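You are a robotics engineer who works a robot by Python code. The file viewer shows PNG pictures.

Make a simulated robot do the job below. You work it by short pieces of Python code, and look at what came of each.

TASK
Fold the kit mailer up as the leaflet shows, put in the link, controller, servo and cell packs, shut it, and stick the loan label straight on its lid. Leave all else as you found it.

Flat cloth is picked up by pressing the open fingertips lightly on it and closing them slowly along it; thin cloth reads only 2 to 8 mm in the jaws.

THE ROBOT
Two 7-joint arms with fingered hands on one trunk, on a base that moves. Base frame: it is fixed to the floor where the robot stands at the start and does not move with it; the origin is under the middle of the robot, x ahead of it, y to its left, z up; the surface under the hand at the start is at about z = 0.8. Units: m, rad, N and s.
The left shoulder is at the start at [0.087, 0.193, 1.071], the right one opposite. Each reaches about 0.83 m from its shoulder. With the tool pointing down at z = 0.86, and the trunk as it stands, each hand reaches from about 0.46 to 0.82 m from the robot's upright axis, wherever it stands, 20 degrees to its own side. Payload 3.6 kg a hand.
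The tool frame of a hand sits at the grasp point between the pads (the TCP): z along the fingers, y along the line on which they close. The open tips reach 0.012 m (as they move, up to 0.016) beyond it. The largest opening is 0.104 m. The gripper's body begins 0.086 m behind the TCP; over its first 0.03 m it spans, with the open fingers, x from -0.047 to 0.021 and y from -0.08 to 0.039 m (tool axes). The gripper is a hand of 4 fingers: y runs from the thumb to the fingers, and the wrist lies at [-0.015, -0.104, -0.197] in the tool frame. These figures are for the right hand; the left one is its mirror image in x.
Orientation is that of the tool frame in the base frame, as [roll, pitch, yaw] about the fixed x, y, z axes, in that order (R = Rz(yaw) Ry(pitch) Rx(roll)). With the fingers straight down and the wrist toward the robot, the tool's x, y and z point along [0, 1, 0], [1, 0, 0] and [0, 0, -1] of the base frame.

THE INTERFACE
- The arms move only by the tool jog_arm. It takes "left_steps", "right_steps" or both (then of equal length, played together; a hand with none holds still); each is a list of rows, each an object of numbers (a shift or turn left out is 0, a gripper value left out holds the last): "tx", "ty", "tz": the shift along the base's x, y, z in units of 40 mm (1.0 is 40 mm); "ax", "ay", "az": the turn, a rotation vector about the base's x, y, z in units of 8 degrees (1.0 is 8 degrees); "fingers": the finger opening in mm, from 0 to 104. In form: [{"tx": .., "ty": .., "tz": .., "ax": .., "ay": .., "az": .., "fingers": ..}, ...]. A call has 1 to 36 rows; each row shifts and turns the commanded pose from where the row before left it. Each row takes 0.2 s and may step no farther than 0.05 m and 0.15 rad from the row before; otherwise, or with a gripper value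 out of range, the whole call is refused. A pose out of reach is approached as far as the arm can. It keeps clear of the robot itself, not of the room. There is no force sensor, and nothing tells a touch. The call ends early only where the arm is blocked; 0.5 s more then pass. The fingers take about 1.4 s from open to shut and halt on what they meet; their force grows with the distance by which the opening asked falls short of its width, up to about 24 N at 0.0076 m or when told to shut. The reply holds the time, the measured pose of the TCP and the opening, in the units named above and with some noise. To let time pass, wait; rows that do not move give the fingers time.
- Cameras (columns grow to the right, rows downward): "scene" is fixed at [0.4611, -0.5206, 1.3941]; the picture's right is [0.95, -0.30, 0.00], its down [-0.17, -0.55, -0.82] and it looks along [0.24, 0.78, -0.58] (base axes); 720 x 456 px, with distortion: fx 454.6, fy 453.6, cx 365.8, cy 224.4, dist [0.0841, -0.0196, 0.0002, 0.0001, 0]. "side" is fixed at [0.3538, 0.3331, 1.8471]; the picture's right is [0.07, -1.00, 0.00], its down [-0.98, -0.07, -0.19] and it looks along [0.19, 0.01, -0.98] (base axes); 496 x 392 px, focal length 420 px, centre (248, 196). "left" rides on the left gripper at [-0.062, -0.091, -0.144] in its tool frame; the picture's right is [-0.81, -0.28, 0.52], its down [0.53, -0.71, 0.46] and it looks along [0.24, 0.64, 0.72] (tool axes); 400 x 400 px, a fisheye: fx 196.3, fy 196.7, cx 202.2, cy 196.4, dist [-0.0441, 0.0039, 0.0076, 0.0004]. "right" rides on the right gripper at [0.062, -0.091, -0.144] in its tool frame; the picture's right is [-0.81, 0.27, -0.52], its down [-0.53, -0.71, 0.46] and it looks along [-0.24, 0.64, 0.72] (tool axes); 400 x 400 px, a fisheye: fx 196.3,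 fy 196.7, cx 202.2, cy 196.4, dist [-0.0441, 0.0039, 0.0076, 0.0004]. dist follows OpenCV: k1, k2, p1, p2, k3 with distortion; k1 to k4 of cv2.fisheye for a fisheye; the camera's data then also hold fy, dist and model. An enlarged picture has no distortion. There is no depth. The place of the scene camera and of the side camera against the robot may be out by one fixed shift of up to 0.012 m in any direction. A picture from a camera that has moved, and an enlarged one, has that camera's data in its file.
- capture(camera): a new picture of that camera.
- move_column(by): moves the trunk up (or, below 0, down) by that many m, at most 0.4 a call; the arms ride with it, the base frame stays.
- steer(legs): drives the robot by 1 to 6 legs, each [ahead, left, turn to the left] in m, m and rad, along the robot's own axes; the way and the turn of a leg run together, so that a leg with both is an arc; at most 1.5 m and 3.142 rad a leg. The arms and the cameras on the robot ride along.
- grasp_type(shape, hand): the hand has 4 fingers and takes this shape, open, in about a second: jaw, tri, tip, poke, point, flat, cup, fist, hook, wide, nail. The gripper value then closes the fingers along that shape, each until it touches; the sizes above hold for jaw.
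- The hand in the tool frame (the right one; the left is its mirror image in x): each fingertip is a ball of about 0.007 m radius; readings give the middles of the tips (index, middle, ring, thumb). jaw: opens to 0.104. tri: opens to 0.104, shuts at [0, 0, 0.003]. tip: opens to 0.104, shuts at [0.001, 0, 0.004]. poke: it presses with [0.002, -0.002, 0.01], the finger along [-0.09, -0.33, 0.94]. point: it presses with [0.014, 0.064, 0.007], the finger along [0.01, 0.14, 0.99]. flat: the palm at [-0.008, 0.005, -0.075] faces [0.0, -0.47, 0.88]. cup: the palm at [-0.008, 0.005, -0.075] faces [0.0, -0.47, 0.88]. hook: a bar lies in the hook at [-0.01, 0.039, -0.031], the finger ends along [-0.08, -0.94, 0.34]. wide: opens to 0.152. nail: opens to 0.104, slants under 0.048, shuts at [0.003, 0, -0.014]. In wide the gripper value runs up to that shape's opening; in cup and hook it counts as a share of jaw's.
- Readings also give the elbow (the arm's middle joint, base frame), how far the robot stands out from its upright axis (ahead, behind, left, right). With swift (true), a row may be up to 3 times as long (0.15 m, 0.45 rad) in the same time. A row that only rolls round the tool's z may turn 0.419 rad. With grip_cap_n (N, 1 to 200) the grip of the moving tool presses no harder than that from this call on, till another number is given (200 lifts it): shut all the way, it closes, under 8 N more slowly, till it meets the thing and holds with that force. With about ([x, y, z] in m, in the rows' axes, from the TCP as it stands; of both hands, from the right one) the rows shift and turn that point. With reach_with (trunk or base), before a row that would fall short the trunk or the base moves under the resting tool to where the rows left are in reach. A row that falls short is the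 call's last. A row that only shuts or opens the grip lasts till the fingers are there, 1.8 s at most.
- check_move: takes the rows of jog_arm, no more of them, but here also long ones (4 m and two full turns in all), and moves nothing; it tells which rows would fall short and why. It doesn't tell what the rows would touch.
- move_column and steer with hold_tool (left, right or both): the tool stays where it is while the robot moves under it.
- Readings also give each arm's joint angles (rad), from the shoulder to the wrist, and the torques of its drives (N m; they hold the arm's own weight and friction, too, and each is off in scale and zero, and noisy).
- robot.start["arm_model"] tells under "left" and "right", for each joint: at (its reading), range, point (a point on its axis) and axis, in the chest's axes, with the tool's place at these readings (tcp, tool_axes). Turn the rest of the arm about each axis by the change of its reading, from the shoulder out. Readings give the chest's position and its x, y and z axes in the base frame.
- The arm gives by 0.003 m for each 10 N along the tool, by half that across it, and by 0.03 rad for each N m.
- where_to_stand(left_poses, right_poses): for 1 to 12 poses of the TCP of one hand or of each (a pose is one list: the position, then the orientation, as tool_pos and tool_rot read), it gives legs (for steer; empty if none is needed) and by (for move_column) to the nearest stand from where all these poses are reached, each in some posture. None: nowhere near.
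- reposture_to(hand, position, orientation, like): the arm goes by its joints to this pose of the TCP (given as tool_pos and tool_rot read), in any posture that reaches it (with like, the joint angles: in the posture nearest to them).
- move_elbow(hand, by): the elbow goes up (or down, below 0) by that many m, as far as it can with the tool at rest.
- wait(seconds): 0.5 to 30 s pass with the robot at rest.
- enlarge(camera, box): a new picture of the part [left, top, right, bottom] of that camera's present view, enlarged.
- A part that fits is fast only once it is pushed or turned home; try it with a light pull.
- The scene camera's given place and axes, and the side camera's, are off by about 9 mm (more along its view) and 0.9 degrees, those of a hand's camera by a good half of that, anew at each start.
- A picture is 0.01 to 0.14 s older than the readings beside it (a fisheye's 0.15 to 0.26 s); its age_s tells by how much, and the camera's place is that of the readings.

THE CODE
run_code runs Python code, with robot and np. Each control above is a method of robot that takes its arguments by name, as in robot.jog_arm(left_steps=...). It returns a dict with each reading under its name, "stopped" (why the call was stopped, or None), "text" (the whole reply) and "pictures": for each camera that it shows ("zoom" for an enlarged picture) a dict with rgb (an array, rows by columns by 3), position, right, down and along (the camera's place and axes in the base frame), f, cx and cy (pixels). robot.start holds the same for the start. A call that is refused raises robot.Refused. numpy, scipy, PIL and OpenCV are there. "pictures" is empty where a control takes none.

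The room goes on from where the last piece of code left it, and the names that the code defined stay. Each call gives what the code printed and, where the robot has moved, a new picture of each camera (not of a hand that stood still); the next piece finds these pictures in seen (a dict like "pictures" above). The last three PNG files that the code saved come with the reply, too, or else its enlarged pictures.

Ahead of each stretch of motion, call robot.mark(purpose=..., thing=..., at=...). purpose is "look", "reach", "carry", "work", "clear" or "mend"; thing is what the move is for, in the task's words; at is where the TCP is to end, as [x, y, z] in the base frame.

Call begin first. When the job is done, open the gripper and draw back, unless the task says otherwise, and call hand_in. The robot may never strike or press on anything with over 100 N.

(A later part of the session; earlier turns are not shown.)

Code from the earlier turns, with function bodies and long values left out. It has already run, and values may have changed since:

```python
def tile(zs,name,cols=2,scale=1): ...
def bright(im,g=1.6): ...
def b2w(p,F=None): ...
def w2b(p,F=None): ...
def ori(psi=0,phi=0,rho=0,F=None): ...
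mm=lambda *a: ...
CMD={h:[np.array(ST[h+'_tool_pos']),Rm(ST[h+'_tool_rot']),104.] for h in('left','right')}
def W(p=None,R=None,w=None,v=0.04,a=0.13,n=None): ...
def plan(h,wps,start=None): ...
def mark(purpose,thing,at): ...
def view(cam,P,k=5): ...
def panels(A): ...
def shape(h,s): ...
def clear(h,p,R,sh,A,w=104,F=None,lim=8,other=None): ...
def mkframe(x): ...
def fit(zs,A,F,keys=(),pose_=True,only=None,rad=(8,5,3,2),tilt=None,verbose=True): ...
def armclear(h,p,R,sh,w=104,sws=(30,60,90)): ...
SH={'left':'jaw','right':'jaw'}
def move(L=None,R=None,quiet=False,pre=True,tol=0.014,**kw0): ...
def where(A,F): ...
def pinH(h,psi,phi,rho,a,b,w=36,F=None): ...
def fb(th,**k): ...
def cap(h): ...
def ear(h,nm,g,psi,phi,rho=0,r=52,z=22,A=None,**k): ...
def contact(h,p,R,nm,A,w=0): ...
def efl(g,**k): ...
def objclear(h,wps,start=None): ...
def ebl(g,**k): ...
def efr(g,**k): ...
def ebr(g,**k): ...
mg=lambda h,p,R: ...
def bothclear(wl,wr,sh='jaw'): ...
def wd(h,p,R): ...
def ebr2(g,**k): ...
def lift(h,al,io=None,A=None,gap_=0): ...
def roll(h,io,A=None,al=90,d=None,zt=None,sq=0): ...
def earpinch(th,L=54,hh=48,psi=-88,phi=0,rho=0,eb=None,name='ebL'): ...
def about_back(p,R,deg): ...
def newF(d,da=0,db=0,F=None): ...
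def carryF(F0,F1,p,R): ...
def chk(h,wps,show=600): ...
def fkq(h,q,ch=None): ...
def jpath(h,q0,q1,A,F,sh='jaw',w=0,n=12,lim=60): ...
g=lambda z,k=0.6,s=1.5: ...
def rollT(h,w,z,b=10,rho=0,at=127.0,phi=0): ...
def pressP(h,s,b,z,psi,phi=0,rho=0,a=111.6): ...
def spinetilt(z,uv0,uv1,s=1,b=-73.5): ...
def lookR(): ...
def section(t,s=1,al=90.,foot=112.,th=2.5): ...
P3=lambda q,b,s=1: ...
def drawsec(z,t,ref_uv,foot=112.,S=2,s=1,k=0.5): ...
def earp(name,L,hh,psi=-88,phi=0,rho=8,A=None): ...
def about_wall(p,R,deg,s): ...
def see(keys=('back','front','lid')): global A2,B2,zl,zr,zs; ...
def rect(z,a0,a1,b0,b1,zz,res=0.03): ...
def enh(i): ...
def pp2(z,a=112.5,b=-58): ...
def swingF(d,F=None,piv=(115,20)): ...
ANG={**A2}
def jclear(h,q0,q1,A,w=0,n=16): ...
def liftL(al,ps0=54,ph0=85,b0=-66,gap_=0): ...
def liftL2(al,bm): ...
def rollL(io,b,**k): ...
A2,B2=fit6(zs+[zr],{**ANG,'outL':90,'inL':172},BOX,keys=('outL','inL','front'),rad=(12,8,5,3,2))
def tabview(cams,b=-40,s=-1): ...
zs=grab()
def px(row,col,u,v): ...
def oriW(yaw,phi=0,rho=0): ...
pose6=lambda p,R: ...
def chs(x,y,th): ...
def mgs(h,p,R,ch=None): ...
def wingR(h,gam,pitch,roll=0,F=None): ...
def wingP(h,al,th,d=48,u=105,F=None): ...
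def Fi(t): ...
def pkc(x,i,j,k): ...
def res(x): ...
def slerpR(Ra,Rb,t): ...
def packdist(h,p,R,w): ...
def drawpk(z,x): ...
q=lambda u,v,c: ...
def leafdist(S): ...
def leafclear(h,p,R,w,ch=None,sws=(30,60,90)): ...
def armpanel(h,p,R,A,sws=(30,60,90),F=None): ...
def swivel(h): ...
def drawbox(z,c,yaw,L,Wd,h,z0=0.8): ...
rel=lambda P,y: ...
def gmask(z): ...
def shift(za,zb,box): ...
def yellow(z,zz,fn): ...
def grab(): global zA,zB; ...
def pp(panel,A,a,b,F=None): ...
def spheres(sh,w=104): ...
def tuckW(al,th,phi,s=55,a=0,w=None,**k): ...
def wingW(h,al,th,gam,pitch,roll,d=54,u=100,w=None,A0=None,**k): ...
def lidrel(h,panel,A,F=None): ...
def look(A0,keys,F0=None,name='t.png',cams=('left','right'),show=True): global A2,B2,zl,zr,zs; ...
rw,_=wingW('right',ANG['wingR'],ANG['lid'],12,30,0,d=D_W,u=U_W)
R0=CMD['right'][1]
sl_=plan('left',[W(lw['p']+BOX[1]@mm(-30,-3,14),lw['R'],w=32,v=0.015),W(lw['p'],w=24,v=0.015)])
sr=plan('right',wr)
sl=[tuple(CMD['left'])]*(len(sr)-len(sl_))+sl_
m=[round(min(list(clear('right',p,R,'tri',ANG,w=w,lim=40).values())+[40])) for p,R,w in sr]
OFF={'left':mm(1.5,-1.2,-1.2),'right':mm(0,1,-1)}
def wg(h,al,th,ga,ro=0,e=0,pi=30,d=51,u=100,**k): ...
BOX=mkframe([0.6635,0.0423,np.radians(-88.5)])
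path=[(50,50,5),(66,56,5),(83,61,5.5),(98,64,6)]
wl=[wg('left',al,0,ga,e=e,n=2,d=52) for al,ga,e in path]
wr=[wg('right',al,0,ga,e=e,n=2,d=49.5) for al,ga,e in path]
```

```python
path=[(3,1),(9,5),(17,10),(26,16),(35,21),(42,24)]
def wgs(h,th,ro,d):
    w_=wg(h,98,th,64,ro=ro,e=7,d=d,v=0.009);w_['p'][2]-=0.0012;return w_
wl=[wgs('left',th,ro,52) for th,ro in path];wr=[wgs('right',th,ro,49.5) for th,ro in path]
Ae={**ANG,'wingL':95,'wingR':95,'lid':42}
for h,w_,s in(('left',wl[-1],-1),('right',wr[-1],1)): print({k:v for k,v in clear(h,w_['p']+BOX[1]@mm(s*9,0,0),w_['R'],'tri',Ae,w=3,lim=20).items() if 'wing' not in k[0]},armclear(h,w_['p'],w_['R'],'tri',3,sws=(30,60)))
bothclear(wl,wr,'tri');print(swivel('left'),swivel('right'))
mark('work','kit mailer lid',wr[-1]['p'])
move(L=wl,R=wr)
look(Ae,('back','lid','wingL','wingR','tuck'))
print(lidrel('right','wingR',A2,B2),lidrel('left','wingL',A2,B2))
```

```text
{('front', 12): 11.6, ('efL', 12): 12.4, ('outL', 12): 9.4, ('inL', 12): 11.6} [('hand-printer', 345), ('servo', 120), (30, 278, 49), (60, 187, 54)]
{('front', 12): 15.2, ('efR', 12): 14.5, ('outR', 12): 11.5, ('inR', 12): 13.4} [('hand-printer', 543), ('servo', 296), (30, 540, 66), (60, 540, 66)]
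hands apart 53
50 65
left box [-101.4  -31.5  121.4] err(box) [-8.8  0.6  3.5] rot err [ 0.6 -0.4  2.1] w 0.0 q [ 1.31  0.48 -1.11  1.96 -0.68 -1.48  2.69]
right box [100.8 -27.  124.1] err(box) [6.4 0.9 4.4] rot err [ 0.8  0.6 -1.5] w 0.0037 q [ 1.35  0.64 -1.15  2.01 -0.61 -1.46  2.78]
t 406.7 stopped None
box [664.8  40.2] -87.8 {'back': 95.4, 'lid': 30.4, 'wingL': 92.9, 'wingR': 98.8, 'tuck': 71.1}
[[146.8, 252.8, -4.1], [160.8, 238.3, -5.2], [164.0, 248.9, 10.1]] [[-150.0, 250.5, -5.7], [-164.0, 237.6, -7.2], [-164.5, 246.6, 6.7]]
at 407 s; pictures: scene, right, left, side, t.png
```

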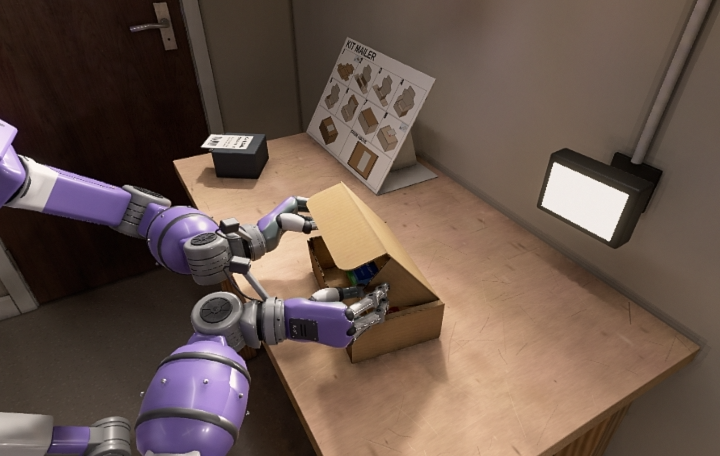

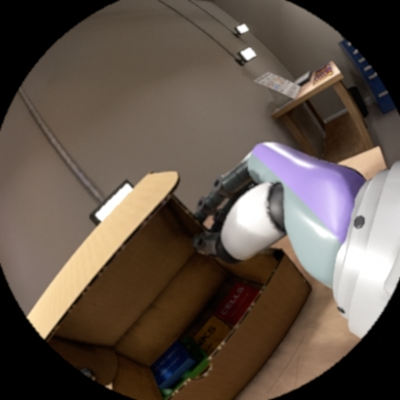

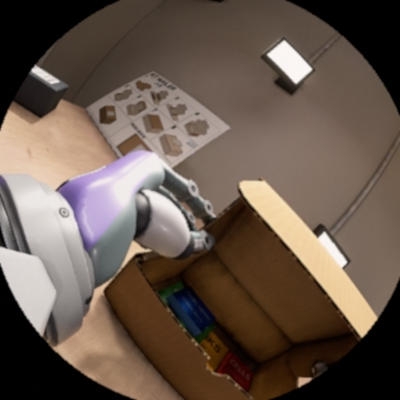

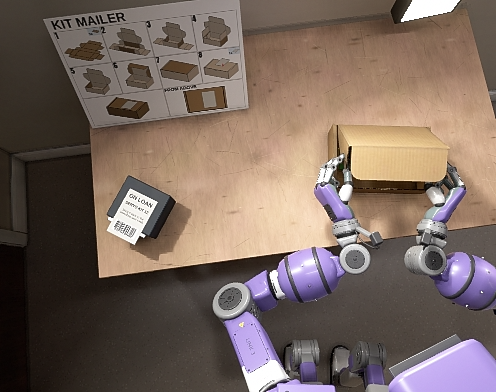

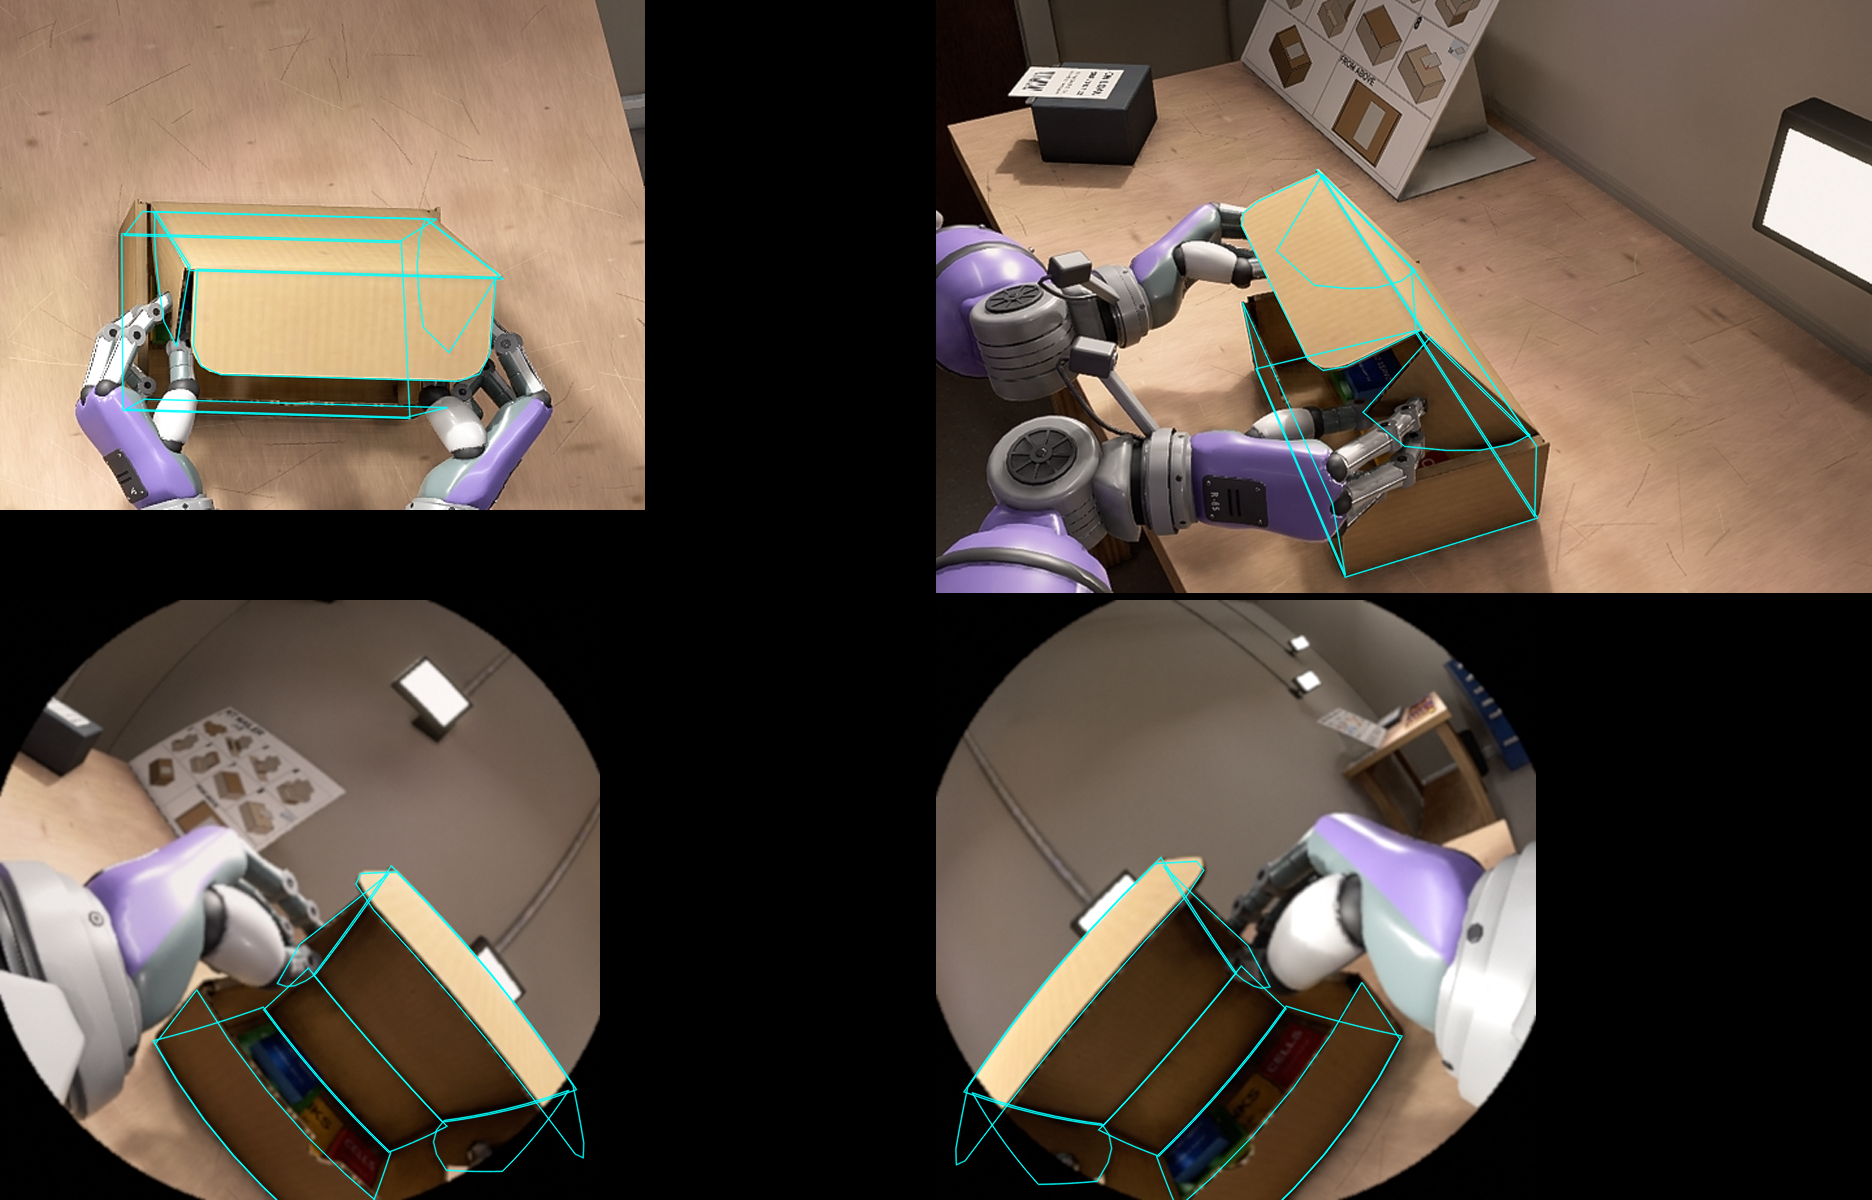

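```python
A3,B3,xx=fit(zs,{**Ae,'back':90,'lid':36,'tuck':68},BOX,keys=('lid','tuck','wingL','wingR'),rad=(8,5,3,2))
V=[view('scene',b2w(mm(112,30,80)),5),view('side',b2w(mm(-112,40,85)),6),view('left',b2w(mm(108,40,85)),4),view('right',b2w(mm(-108,40,85)),4)]
tile([bright(V[0]['rgb'],1.5),bright(V[1]['rgb'],1.3),bright(V[2]['rgb'],2.2),bright(V[3]['rgb'],2.2)],'t.png',scale=1.35)
```

```text
fit [664.7  42.  -87.8  38.8  64.   94.8  98.4] ('lid', 'tuck', 'wingL', 'wingR') med 0.28 {np.str_('ebL'): 3, np.str_('ebR'): 15, np.str_('efL'): 12, np.str_('efR'): 1, np.str_('front'): 48, np.str_('inL'): 19, np.str_('inR'): 7, np.str_('outL'): 27, np.str_('outR'): 27, np.str_('tuck'): 125, np.str_('wingL'): 32, np.str_('wingR'): 30}
at 407 s; pictures: t.png
```

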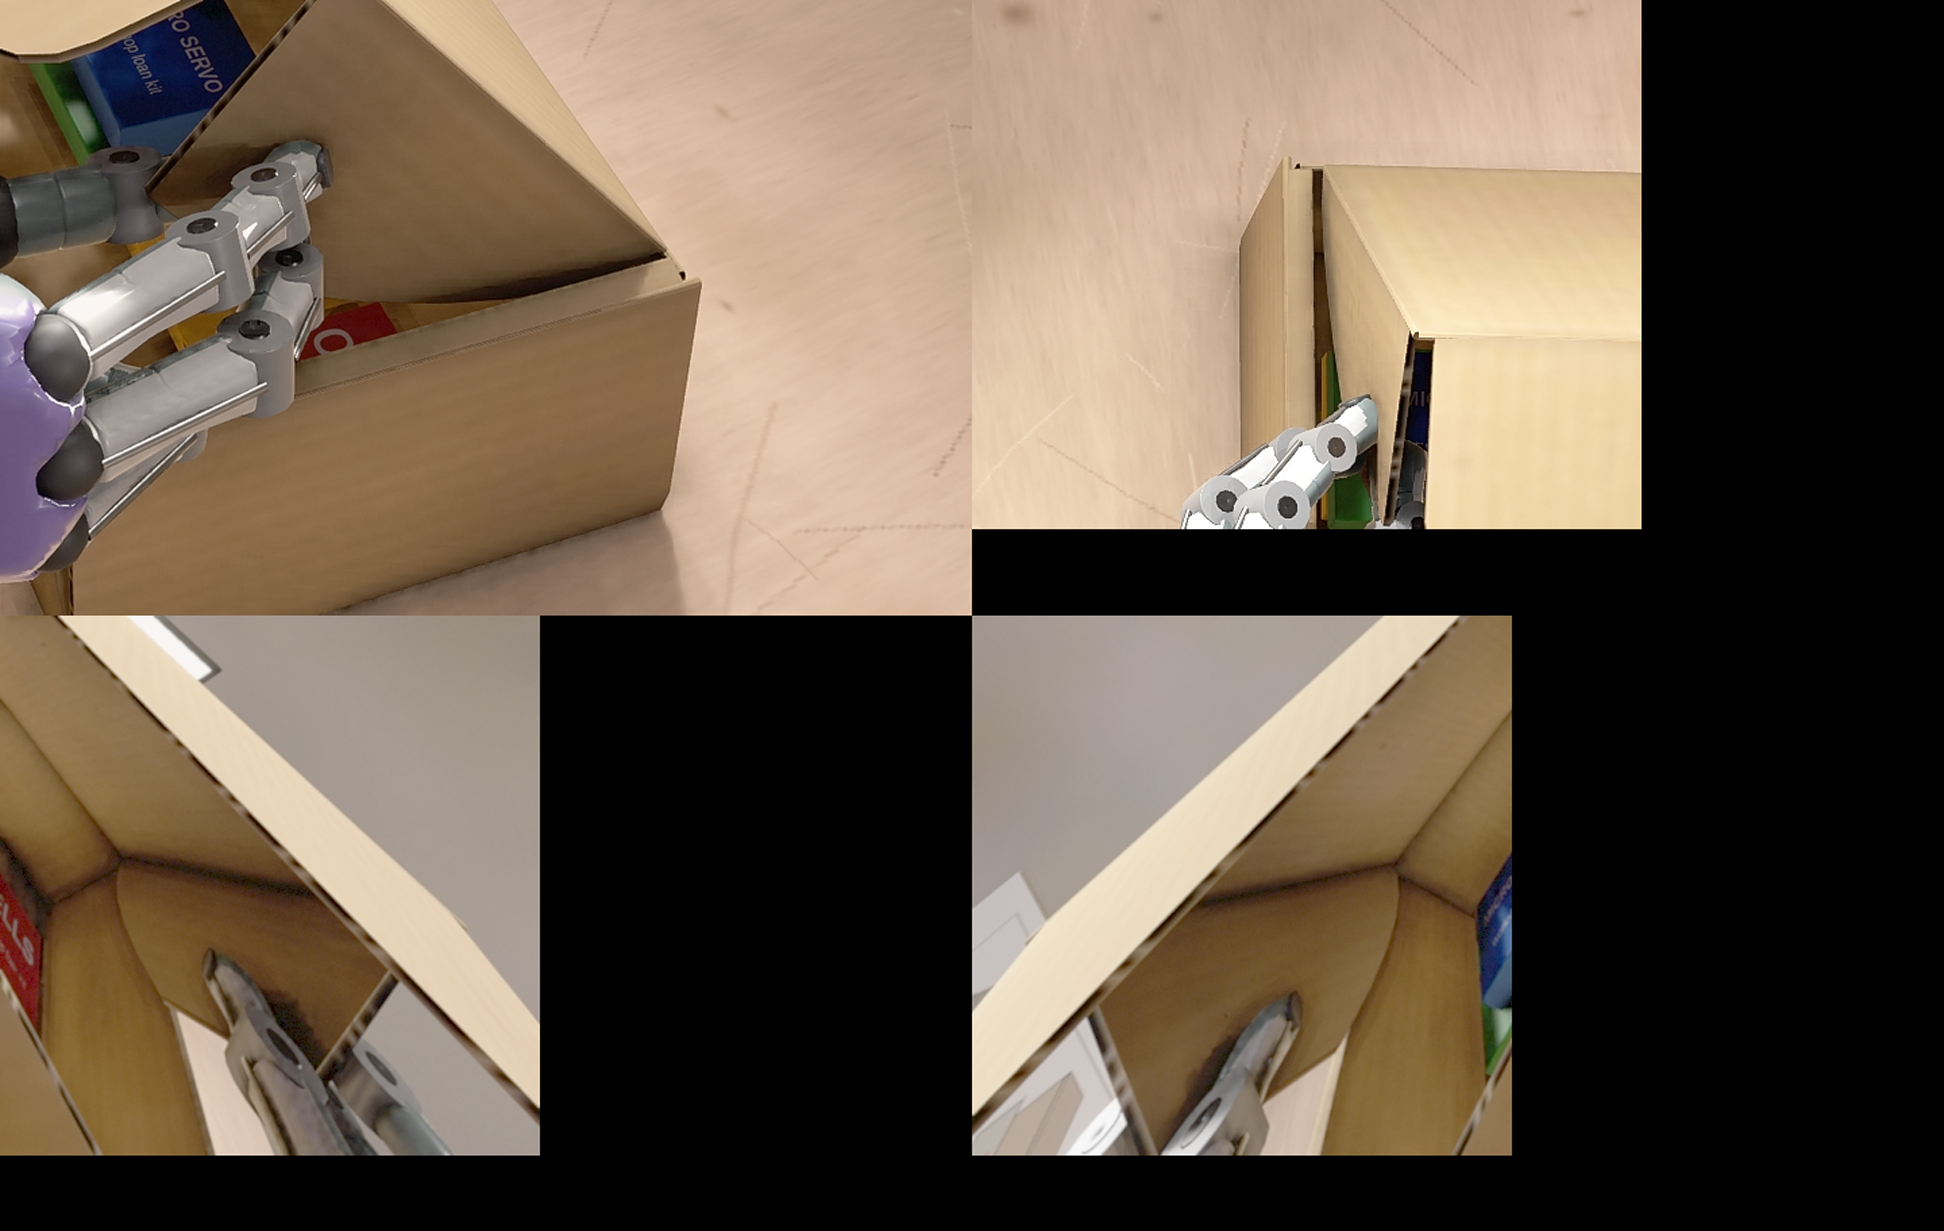

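```python
BOX=B3
def wgr(h,al,th,e,d):
    w_=wg(h,al,th,63,ro=24,e=e,d=d,u=99,n=2);w_['p'][2]-=0.0012;return w_
wl=[wgr('left',97,45,6,52),wgr('left',90,45,0,52)];wr=[wgr('right',97,45,6,49.5),wgr('right',90,45,0,49.5)]
Ae={**ANG,'wingL':90,'wingR':90,'lid':43,'tuck':65}
for h,w_ in(('left',wl[-1]),('right',wr[-1])): print({k:v for k,v in clear(h,w_['p'],w_['R'],'tri',Ae,w=22,lim=12).items() if 'wing' not in k[0]})
move(L=wl,R=wr)
mark('clear','kit mailer lid wings',wr[-1]['p']-wr[-1]['R'][:,2]*0.05)
move(L=[W(w=22,n=1)],R=[W(w=22,n=1)])
look(Ae,('lid','wingL','wingR','tuck'))
print(lidrel('right','wingR',A2,B2),lidrel('left','wingL',A2,B2))
```

```text
{('front', 12): 8.3, ('efL', 12): 9.0, ('outL', 12): 5.5, ('inL', 12): 10.4}
{('front', 12): 11.9, ('efR', 12): 11.3, ('outR', 12): 7.8, ('inR', 12): 11.9}
left box [-110.6  -32.7  114.1] err(box) [-3.7  0.9  2.8] rot err [ 0.4 -0.8  1.3] w 0.0 q [ 1.3   0.53 -1.12  1.97 -0.67 -1.45  2.72]
right box [109.6 -29.1 117.2] err(box) [1.2 0.6 4. ] rot err [ 0.6  0.4 -0.6] w 0.0036 q [ 1.24  0.65 -1.02  2.01 -0.64 -1.32  2.73]
t 408.0 stopped None
left box [-109.   -32.7  112.4] err(box) [-2.1  1.   1.1] rot err [-0.  -0.1  0.1] w 0.0226 q [ 1.3   0.54 -1.13  1.98 -0.66 -1.44  2.71]
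right box [106.6 -27.7 113.3] err(box) [-1.8  2.   0.1] rot err [ 0. -0. -0.] w 0.0212 q [ 1.24  0.65 -1.02  2.01 -0.62 -1.31  2.72]
t 409.6 stopped None
box [669.7  43.6] -87.4 {'lid': 49.0, 'wingL': 91.7, 'wingR': 83.2, 'tuck': 45.0}
[[139.7, 258.6, -10.0], [155.1, 247.9, -11.9], [158.2, 261.2, 23.3]] [[-140.4, 261.7, -14.3], [-154.6, 249.9, -18.6], [-165.7, 263.2, 15.6]]
at 410 s; pictures: scene, right, left, side, t.png
```

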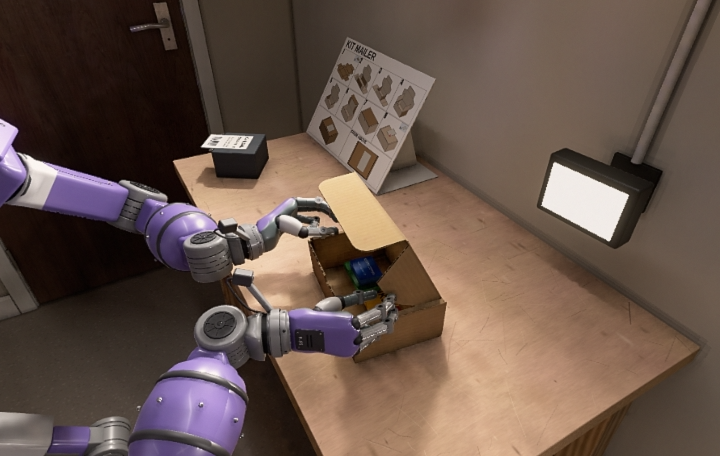

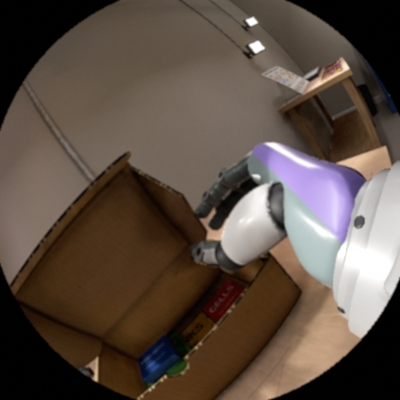

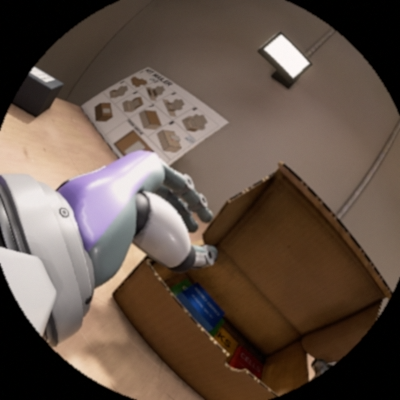

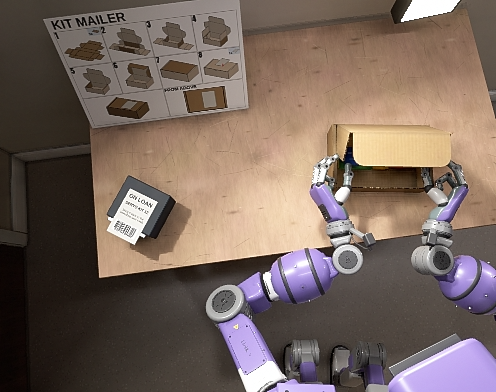

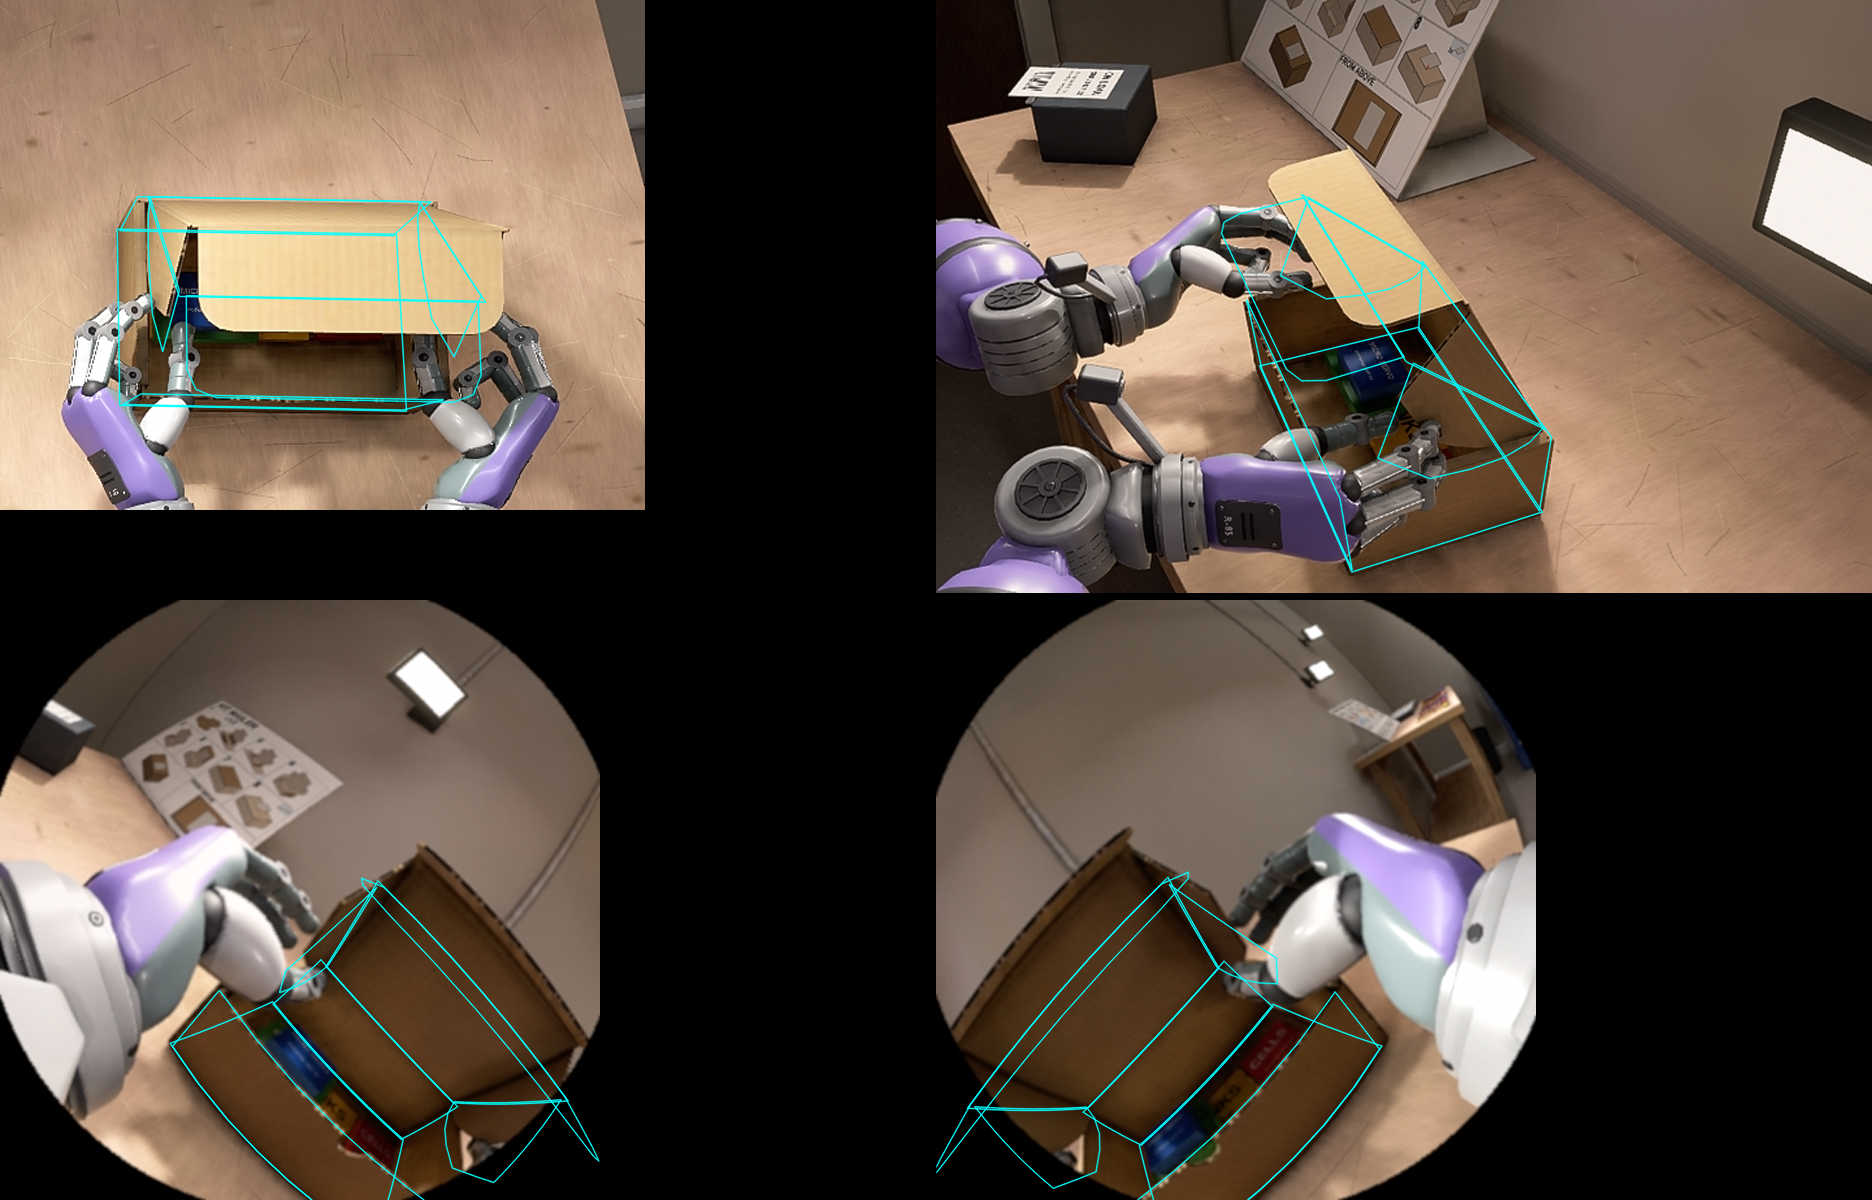

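```python
look({**Ae,'lid':25,'wingL':87,'wingR':87},('lid','wingL','wingR','tuck'),name='u.png')
V=[view('scene',b2w(mm(112,30,80)),5),view('side',b2w(mm(-112,40,85)),6),view('left',b2w(mm(108,40,85)),4),view('right',b2w(mm(-108,40,85)),4)]
tile([bright(V[0]['rgb'],1.5),bright(V[1]['rgb'],1.3),bright(V[2]['rgb'],2.2),bright(V[3]['rgb'],2.2)],'t.png',scale=1.2)
print(lidrel('right','wingR',A2,B2),lidrel('left','wingL',A2,B2))
```

```text
box [669.1  43.2] -87.1 {'lid': 29.4, 'wingL': 85.8, 'wingR': 81.8, 'tuck': 63.2}
[[172.5, 242.0, -4.1], [183.5, 226.9, -6.2], [189.7, 236.9, 29.7]] [[-174.6, 243.5, -8.8], [-184.4, 227.7, -12.0], [-195.9, 236.8, 23.3]]
at 410 s; pictures: u.png, t.png
```

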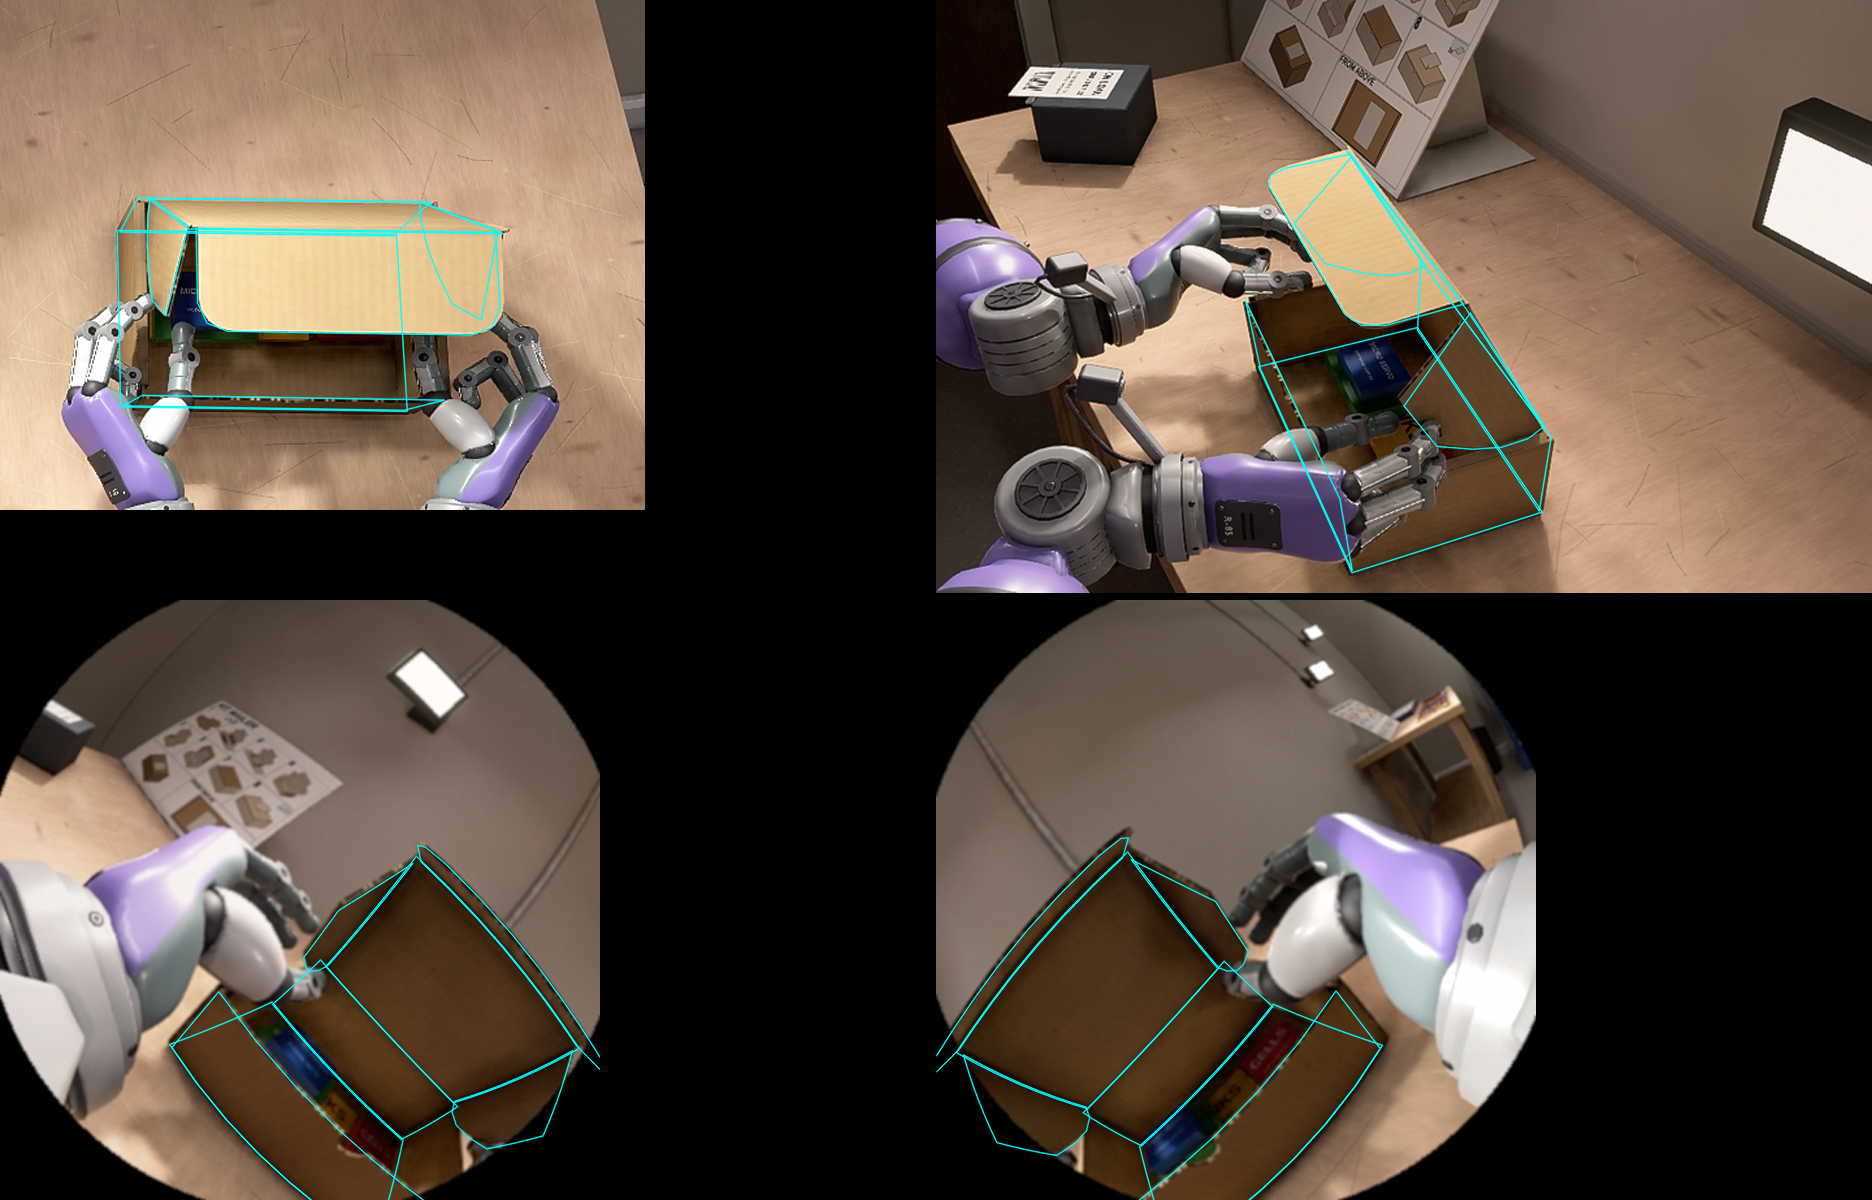

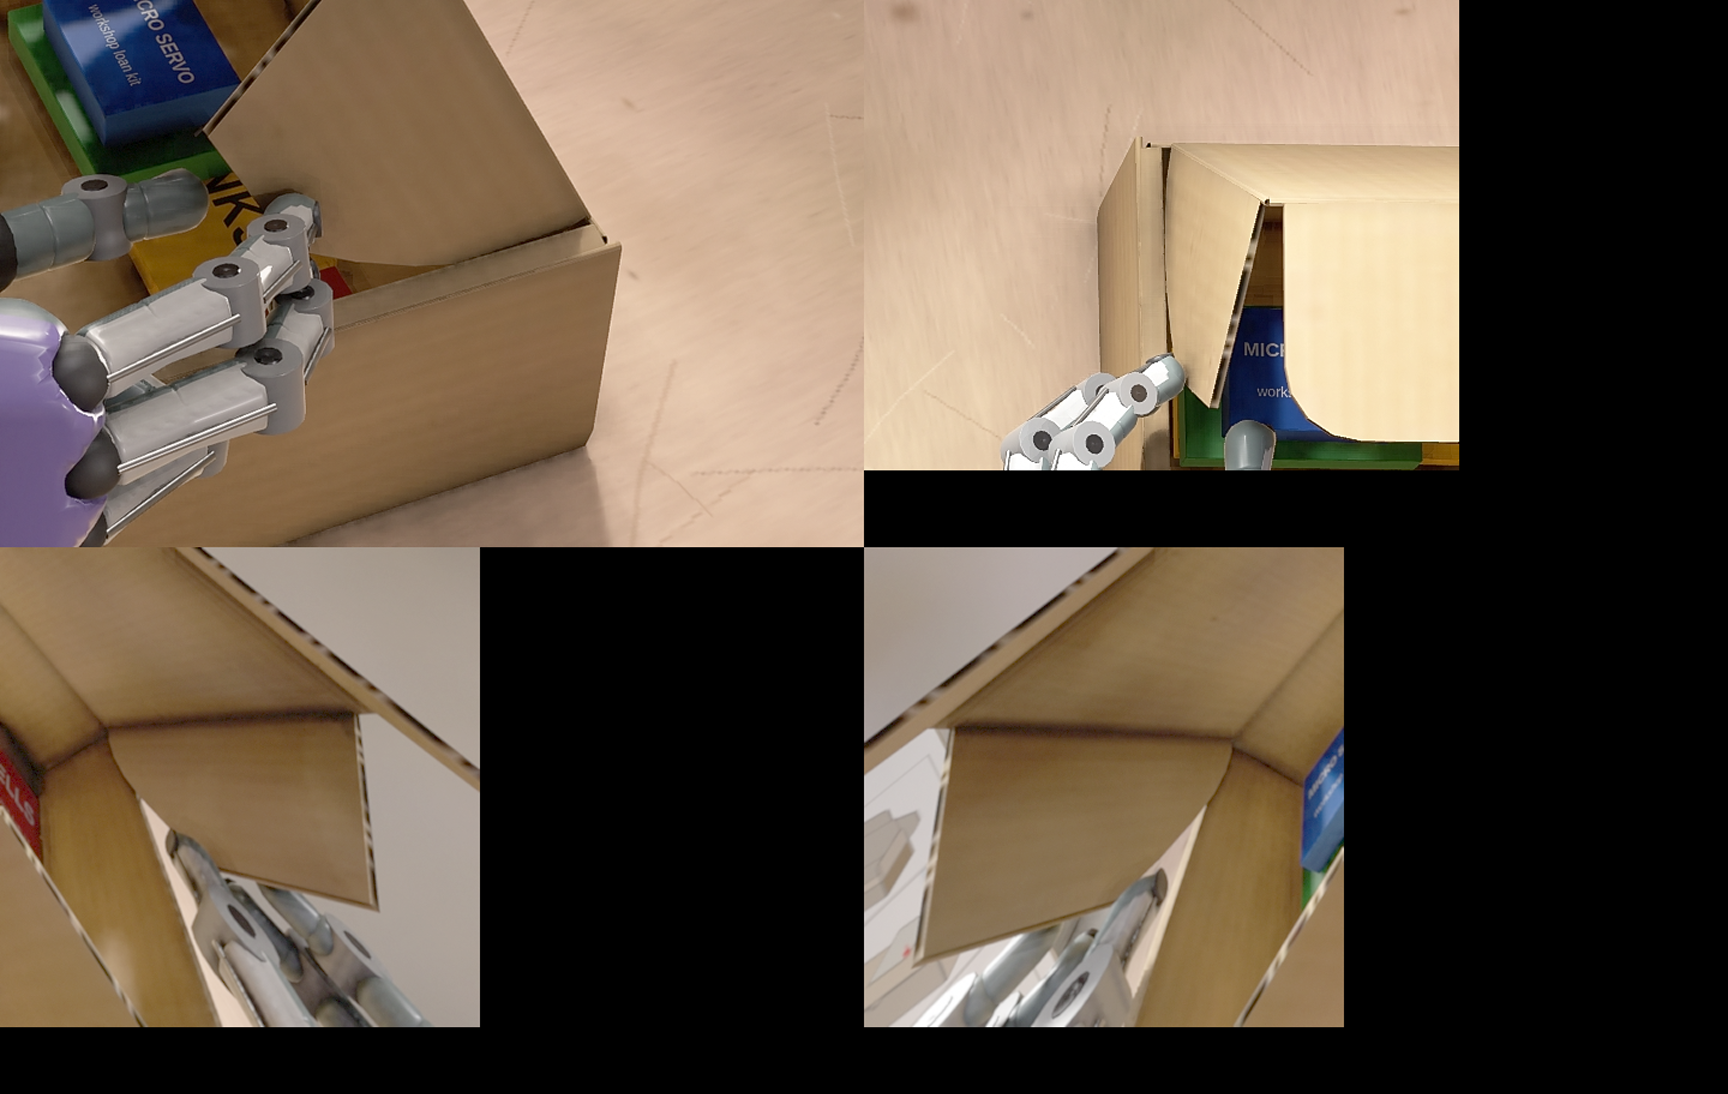

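```python
BOX=B2;ANG.update(lid=29.4,tuck=64,wingL=86,wingR=85,back=89.5)
def onp(panel,A,a,b,off): 
    return (panels(A)[panel][0]@np.array([a,b,1.+off,1.]))[:3]
def corner(th,al,u,s,a=-3,gap=0,sq=0,tb=None,A0=None,**k):
    A={**(A0 or ANG),'lid':th,'tuck':al}
    Fp=onp('lid',A,a,154.5+u,-(8.2+gap));Tp=onp('tuck',A,a,303.5+s,-(8.2+gap)) if tb is None else np.array([a,tb[0],tb[1]],float)
    d=Fp-Tp;L=np.linalg.norm(d);w=L-14.6;ph=np.degrees(np.arctan2(d[2],d[1]))+np.degrees(1.1/L);R=ori(0,ph)
    return W(b2w((Fp+Tp)/2000)-R@[0,0,0.0033],R,w=float(np.clip(w-sq,0,104)),**k),A,ph,Tp
for th,al,u,s in[(29.4,64,82,50),(34,78,85,50),(42,92,88,50),(50,102,92,50),(58,104,96,50),(64,103,100,50)]:
    w_,A,ph,Tp=corner(th,al,u,s);c=clear('right',w_['p'],w_['R'],'jaw',A,w=w_['w'],lim=14)
    print(th,al,(w2b(w_['p'])*1000).round(),'phi',round(ph),'w',round(w_['w']),'thumb',Tp.round()[1:],'tip',onp('tuck',A,0,375.5,-1.2).round()[1:],mgs('right',w_['p'],w_['R']),c)
print('wall top',onp('front',ANG,0,-155,1.2).round(1),onp('front',ANG,0,-155,-1.2).round(1))
```

```text
29.4 64 [ -3.   2. 188.] phi -33 w 94 thumb [-45. 215.] tip [-67. 207.] (-1, -1) {('lid', 0): 0.9, ('lid', 1): 0.0, ('lid', 2): 4.1, ('tuck', 3): 0.3, ('tuck', 13): 8.8}
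34 78 [ -3.  -8. 177.] phi -22 w 85 thumb [-55. 193.] tip [-72. 178.] (0.45, 0.45) {('lid', 0): 0.7, ('lid', 1): -0.1, ('lid', 2): 3.7, ('tuck', 3): 0.1, ('tuck', 13): 8.4}
42 92 [ -3. -19. 160.] phi -7 w 75 thumb [-63. 162.] tip [-75. 142.] (0.59, 0.59) {('lid', 0): 0.8, ('lid', 1): 0.0, ('lid', 2): 3.6, ('tuck', 3): 0.2, ('tuck', 13): 8.5}
50 102 [ -3. -28. 144.] phi 7 w 66 thumb [-67. 136.] tip [-72. 113.] (0.64, 0.64) {('lid', 0): 0.8, ('lid', 1): 0.1, ('lid', 2): 3.4, ('tuck', 3): 0.3, ('tuck', 13): 8.7}
58 104 [ -3. -37. 129.] phi 19 w 62 thumb [-72. 114.] tip [-72.  91.] (0.62, 0.46) {('lid', 0): 0.9, ('lid', 1): 0.2, ('lid', 2): 3.4, ('tuck', 3): 0.4, ('tuck', 13): 9.0}
64 103 [ -3. -44. 118.] phi 26 w 60 thumb [-76.  99.] tip [-74.  76.] (0.57, 0.3) {('front', 3): 13.5, ('lid', 0): 0.6, ('lid', 1): 0.0, ('lid', 2): 3.1, ('tuck', 3): 0.2, ('tuck', 13): 9.1}
wall top [  0.  -83.5  79.2] [  0.  -85.9  78.9]
at 410 s; pictures: none, as the robot has not moved
```

```python
def thumbW(th,al,s,ph,w,gap=0,a=-3,tb=None,**k):
    A={**ANG,'lid':th,'tuck':al};Tp=onp('tuck',A,a,303.5+s,-(8.2+gap)) if tb is None else np.array([a,*tb],float);R=ori(0,ph)
    return W(b2w(Tp/1000)-R@np.array([0,-(w/2+7.3),2.8])/1000,R,w=w,**k)
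hv=thumbW(29.4,64,50,-6,78,gap=24)
pr0,Rr0=CMD['right'][:2];pl0,Rl0=CMD['left'][:2]
wr=[W(pr0+BOX[1]@mm(14,-22,6),w=26,v=0.02),W(pr0+BOX[1]@mm(48,-58,24),slerpR(Rr0,hv['R'],0.08),v=0.035),W(b2w(mm(175,-95,200)),slerpR(Rr0,hv['R'],0.4),w=40,v=0.04),W(b2w(mm(110,-55,256)),slerpR(Rr0,hv['R'],0.75),w=60,v=0.04),W(b2w(mm(25,-12,248)),hv['R'],w=78,v=0.04),W(hv['p'],v=0.02)]
wl=[W(pl0+BOX[1]@mm(-14,-22,6),w=26,v=0.02),W(pl0+BOX[1]@mm(-50,-55,22),v=0.03),W(b2w(mm(-235,-125,150)),slerpR(Rl0,ori(-15,35),0.5),v=0.025)]
for h,s in(('right',plan('right',wr)),('left',plan('left',wl))): print([round(min(list(clear(h,p,R,'tri',ANG,w=w,lim=40).values())+[40])) for p,R,w in s],[mg(h,p,R) for p,R,w in s])
print(clear('right',hv['p'],hv['R'],'jaw',ANG,w=104,lim=25));bothclear(wl,wr,'tri')
```

```text
[10, 20, 36, 40, 40, 40, 40, 40, 40, 40, 40, 40, 40, 40, 34, 30, 29, 33, 30, 24] [0.45, 0.4, 0.29, 0.19, 0.16, 0.14, 0.14, 0.15, 0.19, 0.26, 0.35, 0.45, 0.57, 0.55, 0.49, 0.48, 0.49, 0.5, 0.51, 0.52]
[9, 20, 34, 40, 40, 40, 40, 40, 40, 40] [0.48, 0.43, 0.34, 0.25, 0.19, 0.15, 0.11, 0.09, 0.07, 0.06]
{}
hands apart 100
at 410 s; pictures: none, as the robot has not moved
```

```python
wr=[W(pr0+BOX[1]@mm(14,-20,6),w=26,v=0.02),W(pr0+BOX[1]@mm(55,-34,26),slerpR(Rr0,hv['R'],0.08),v=0.035),W(b2w(mm(195,-40,195)),slerpR(Rr0,hv['R'],0.4),w=40,v=0.04),W(b2w(mm(125,-25,256)),slerpR(Rr0,hv['R'],0.75),w=60,v=0.04),W(b2w(mm(28,-8,248)),hv['R'],w=78,v=0.04),W(hv['p'],v=0.02)]
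wl=[W(pl0+BOX[1]@mm(-14,-20,6),w=26,v=0.02),W(pl0+BOX[1]@mm(-55,-32,20),v=0.03),W(b2w(mm(-255,-50,150)),slerpR(Rl0,ori(-15,35),0.5),v=0.02)]
M=[]
for h,s in(('right',plan('right',wr)),('left',plan('left',wl))):
    m=[round(min(list(clear(h,p,R,'tri',ANG,w=w,lim=40).values())+[40])) for p,R,w in s];M+=m;print(m,[mg(h,p,R) for p,R,w in s])
assert min(M)>6
mark('reach','kit mailer lid',thumbW(29.4,64,50,-6,78)['p'])
move(L=wl,R=wr)
shape('right','jaw');SH['right']='jaw'
look(ANG,('lid','wingL','wingR','tuck','back','front'))
print(lidrel('right','tuck',A2,B2))
```

```text
[10, 19, 31, 40, 40, 40, 40, 40, 40, 40, 40, 35, 33, 38, 34, 34, 35, 36, 30, 24] [0.45, 0.4, 0.33, 0.27, 0.27, 0.28, 0.31, 0.35, 0.42, 0.47, 0.54, 0.62, 0.7, 0.61, 0.55, 0.48, 0.49, 0.5, 0.51, 0.52]
[9, 19, 31, 40, 40, 40, 40, 40, 40, 40] [0.48, 0.43, 0.38, 0.32, 0.3, 0.29, 0.29, 0.29, 0.31, 0.34]
left box [-254.5  -50.1  150.9] err(box) [ 0.5 -0.1  0.9] rot err [0.2 0.1 0.1] w 0.0257 q [ 1.51  1.26 -1.14  2.17 -0.22 -0.82  2.23]
right box [ -2.3   2.1 237.6] err(box) [0.7 2.1 0.6] rot err [ 0.1 -0.1 -0. ] w 0.0777 q [ 2.33  0.18 -1.22  1.04  1.12 -1.6   0.77]
t 414.1 stopped None
right jaw 0.0963 [[5.9, 58.1, 3.1], [-12.2, 57.9, 3.7], [-27.5, 53.1, 1.1], [0.2, -60.1, 1.1]] None
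box [668.4  42.8] -87.2 {'lid': 24.9, 'wingL': 85.5, 'wingR': 84.8, 'tuck': 67.6, 'back': 91.9, 'front': 85.0}
[[-9.8, 246.8, -11.9], [8.3, 247.1, -11.4], [-4.0, 362.8, -35.0]]
at 415 s; pictures: scene, right, left, side, t.png
```

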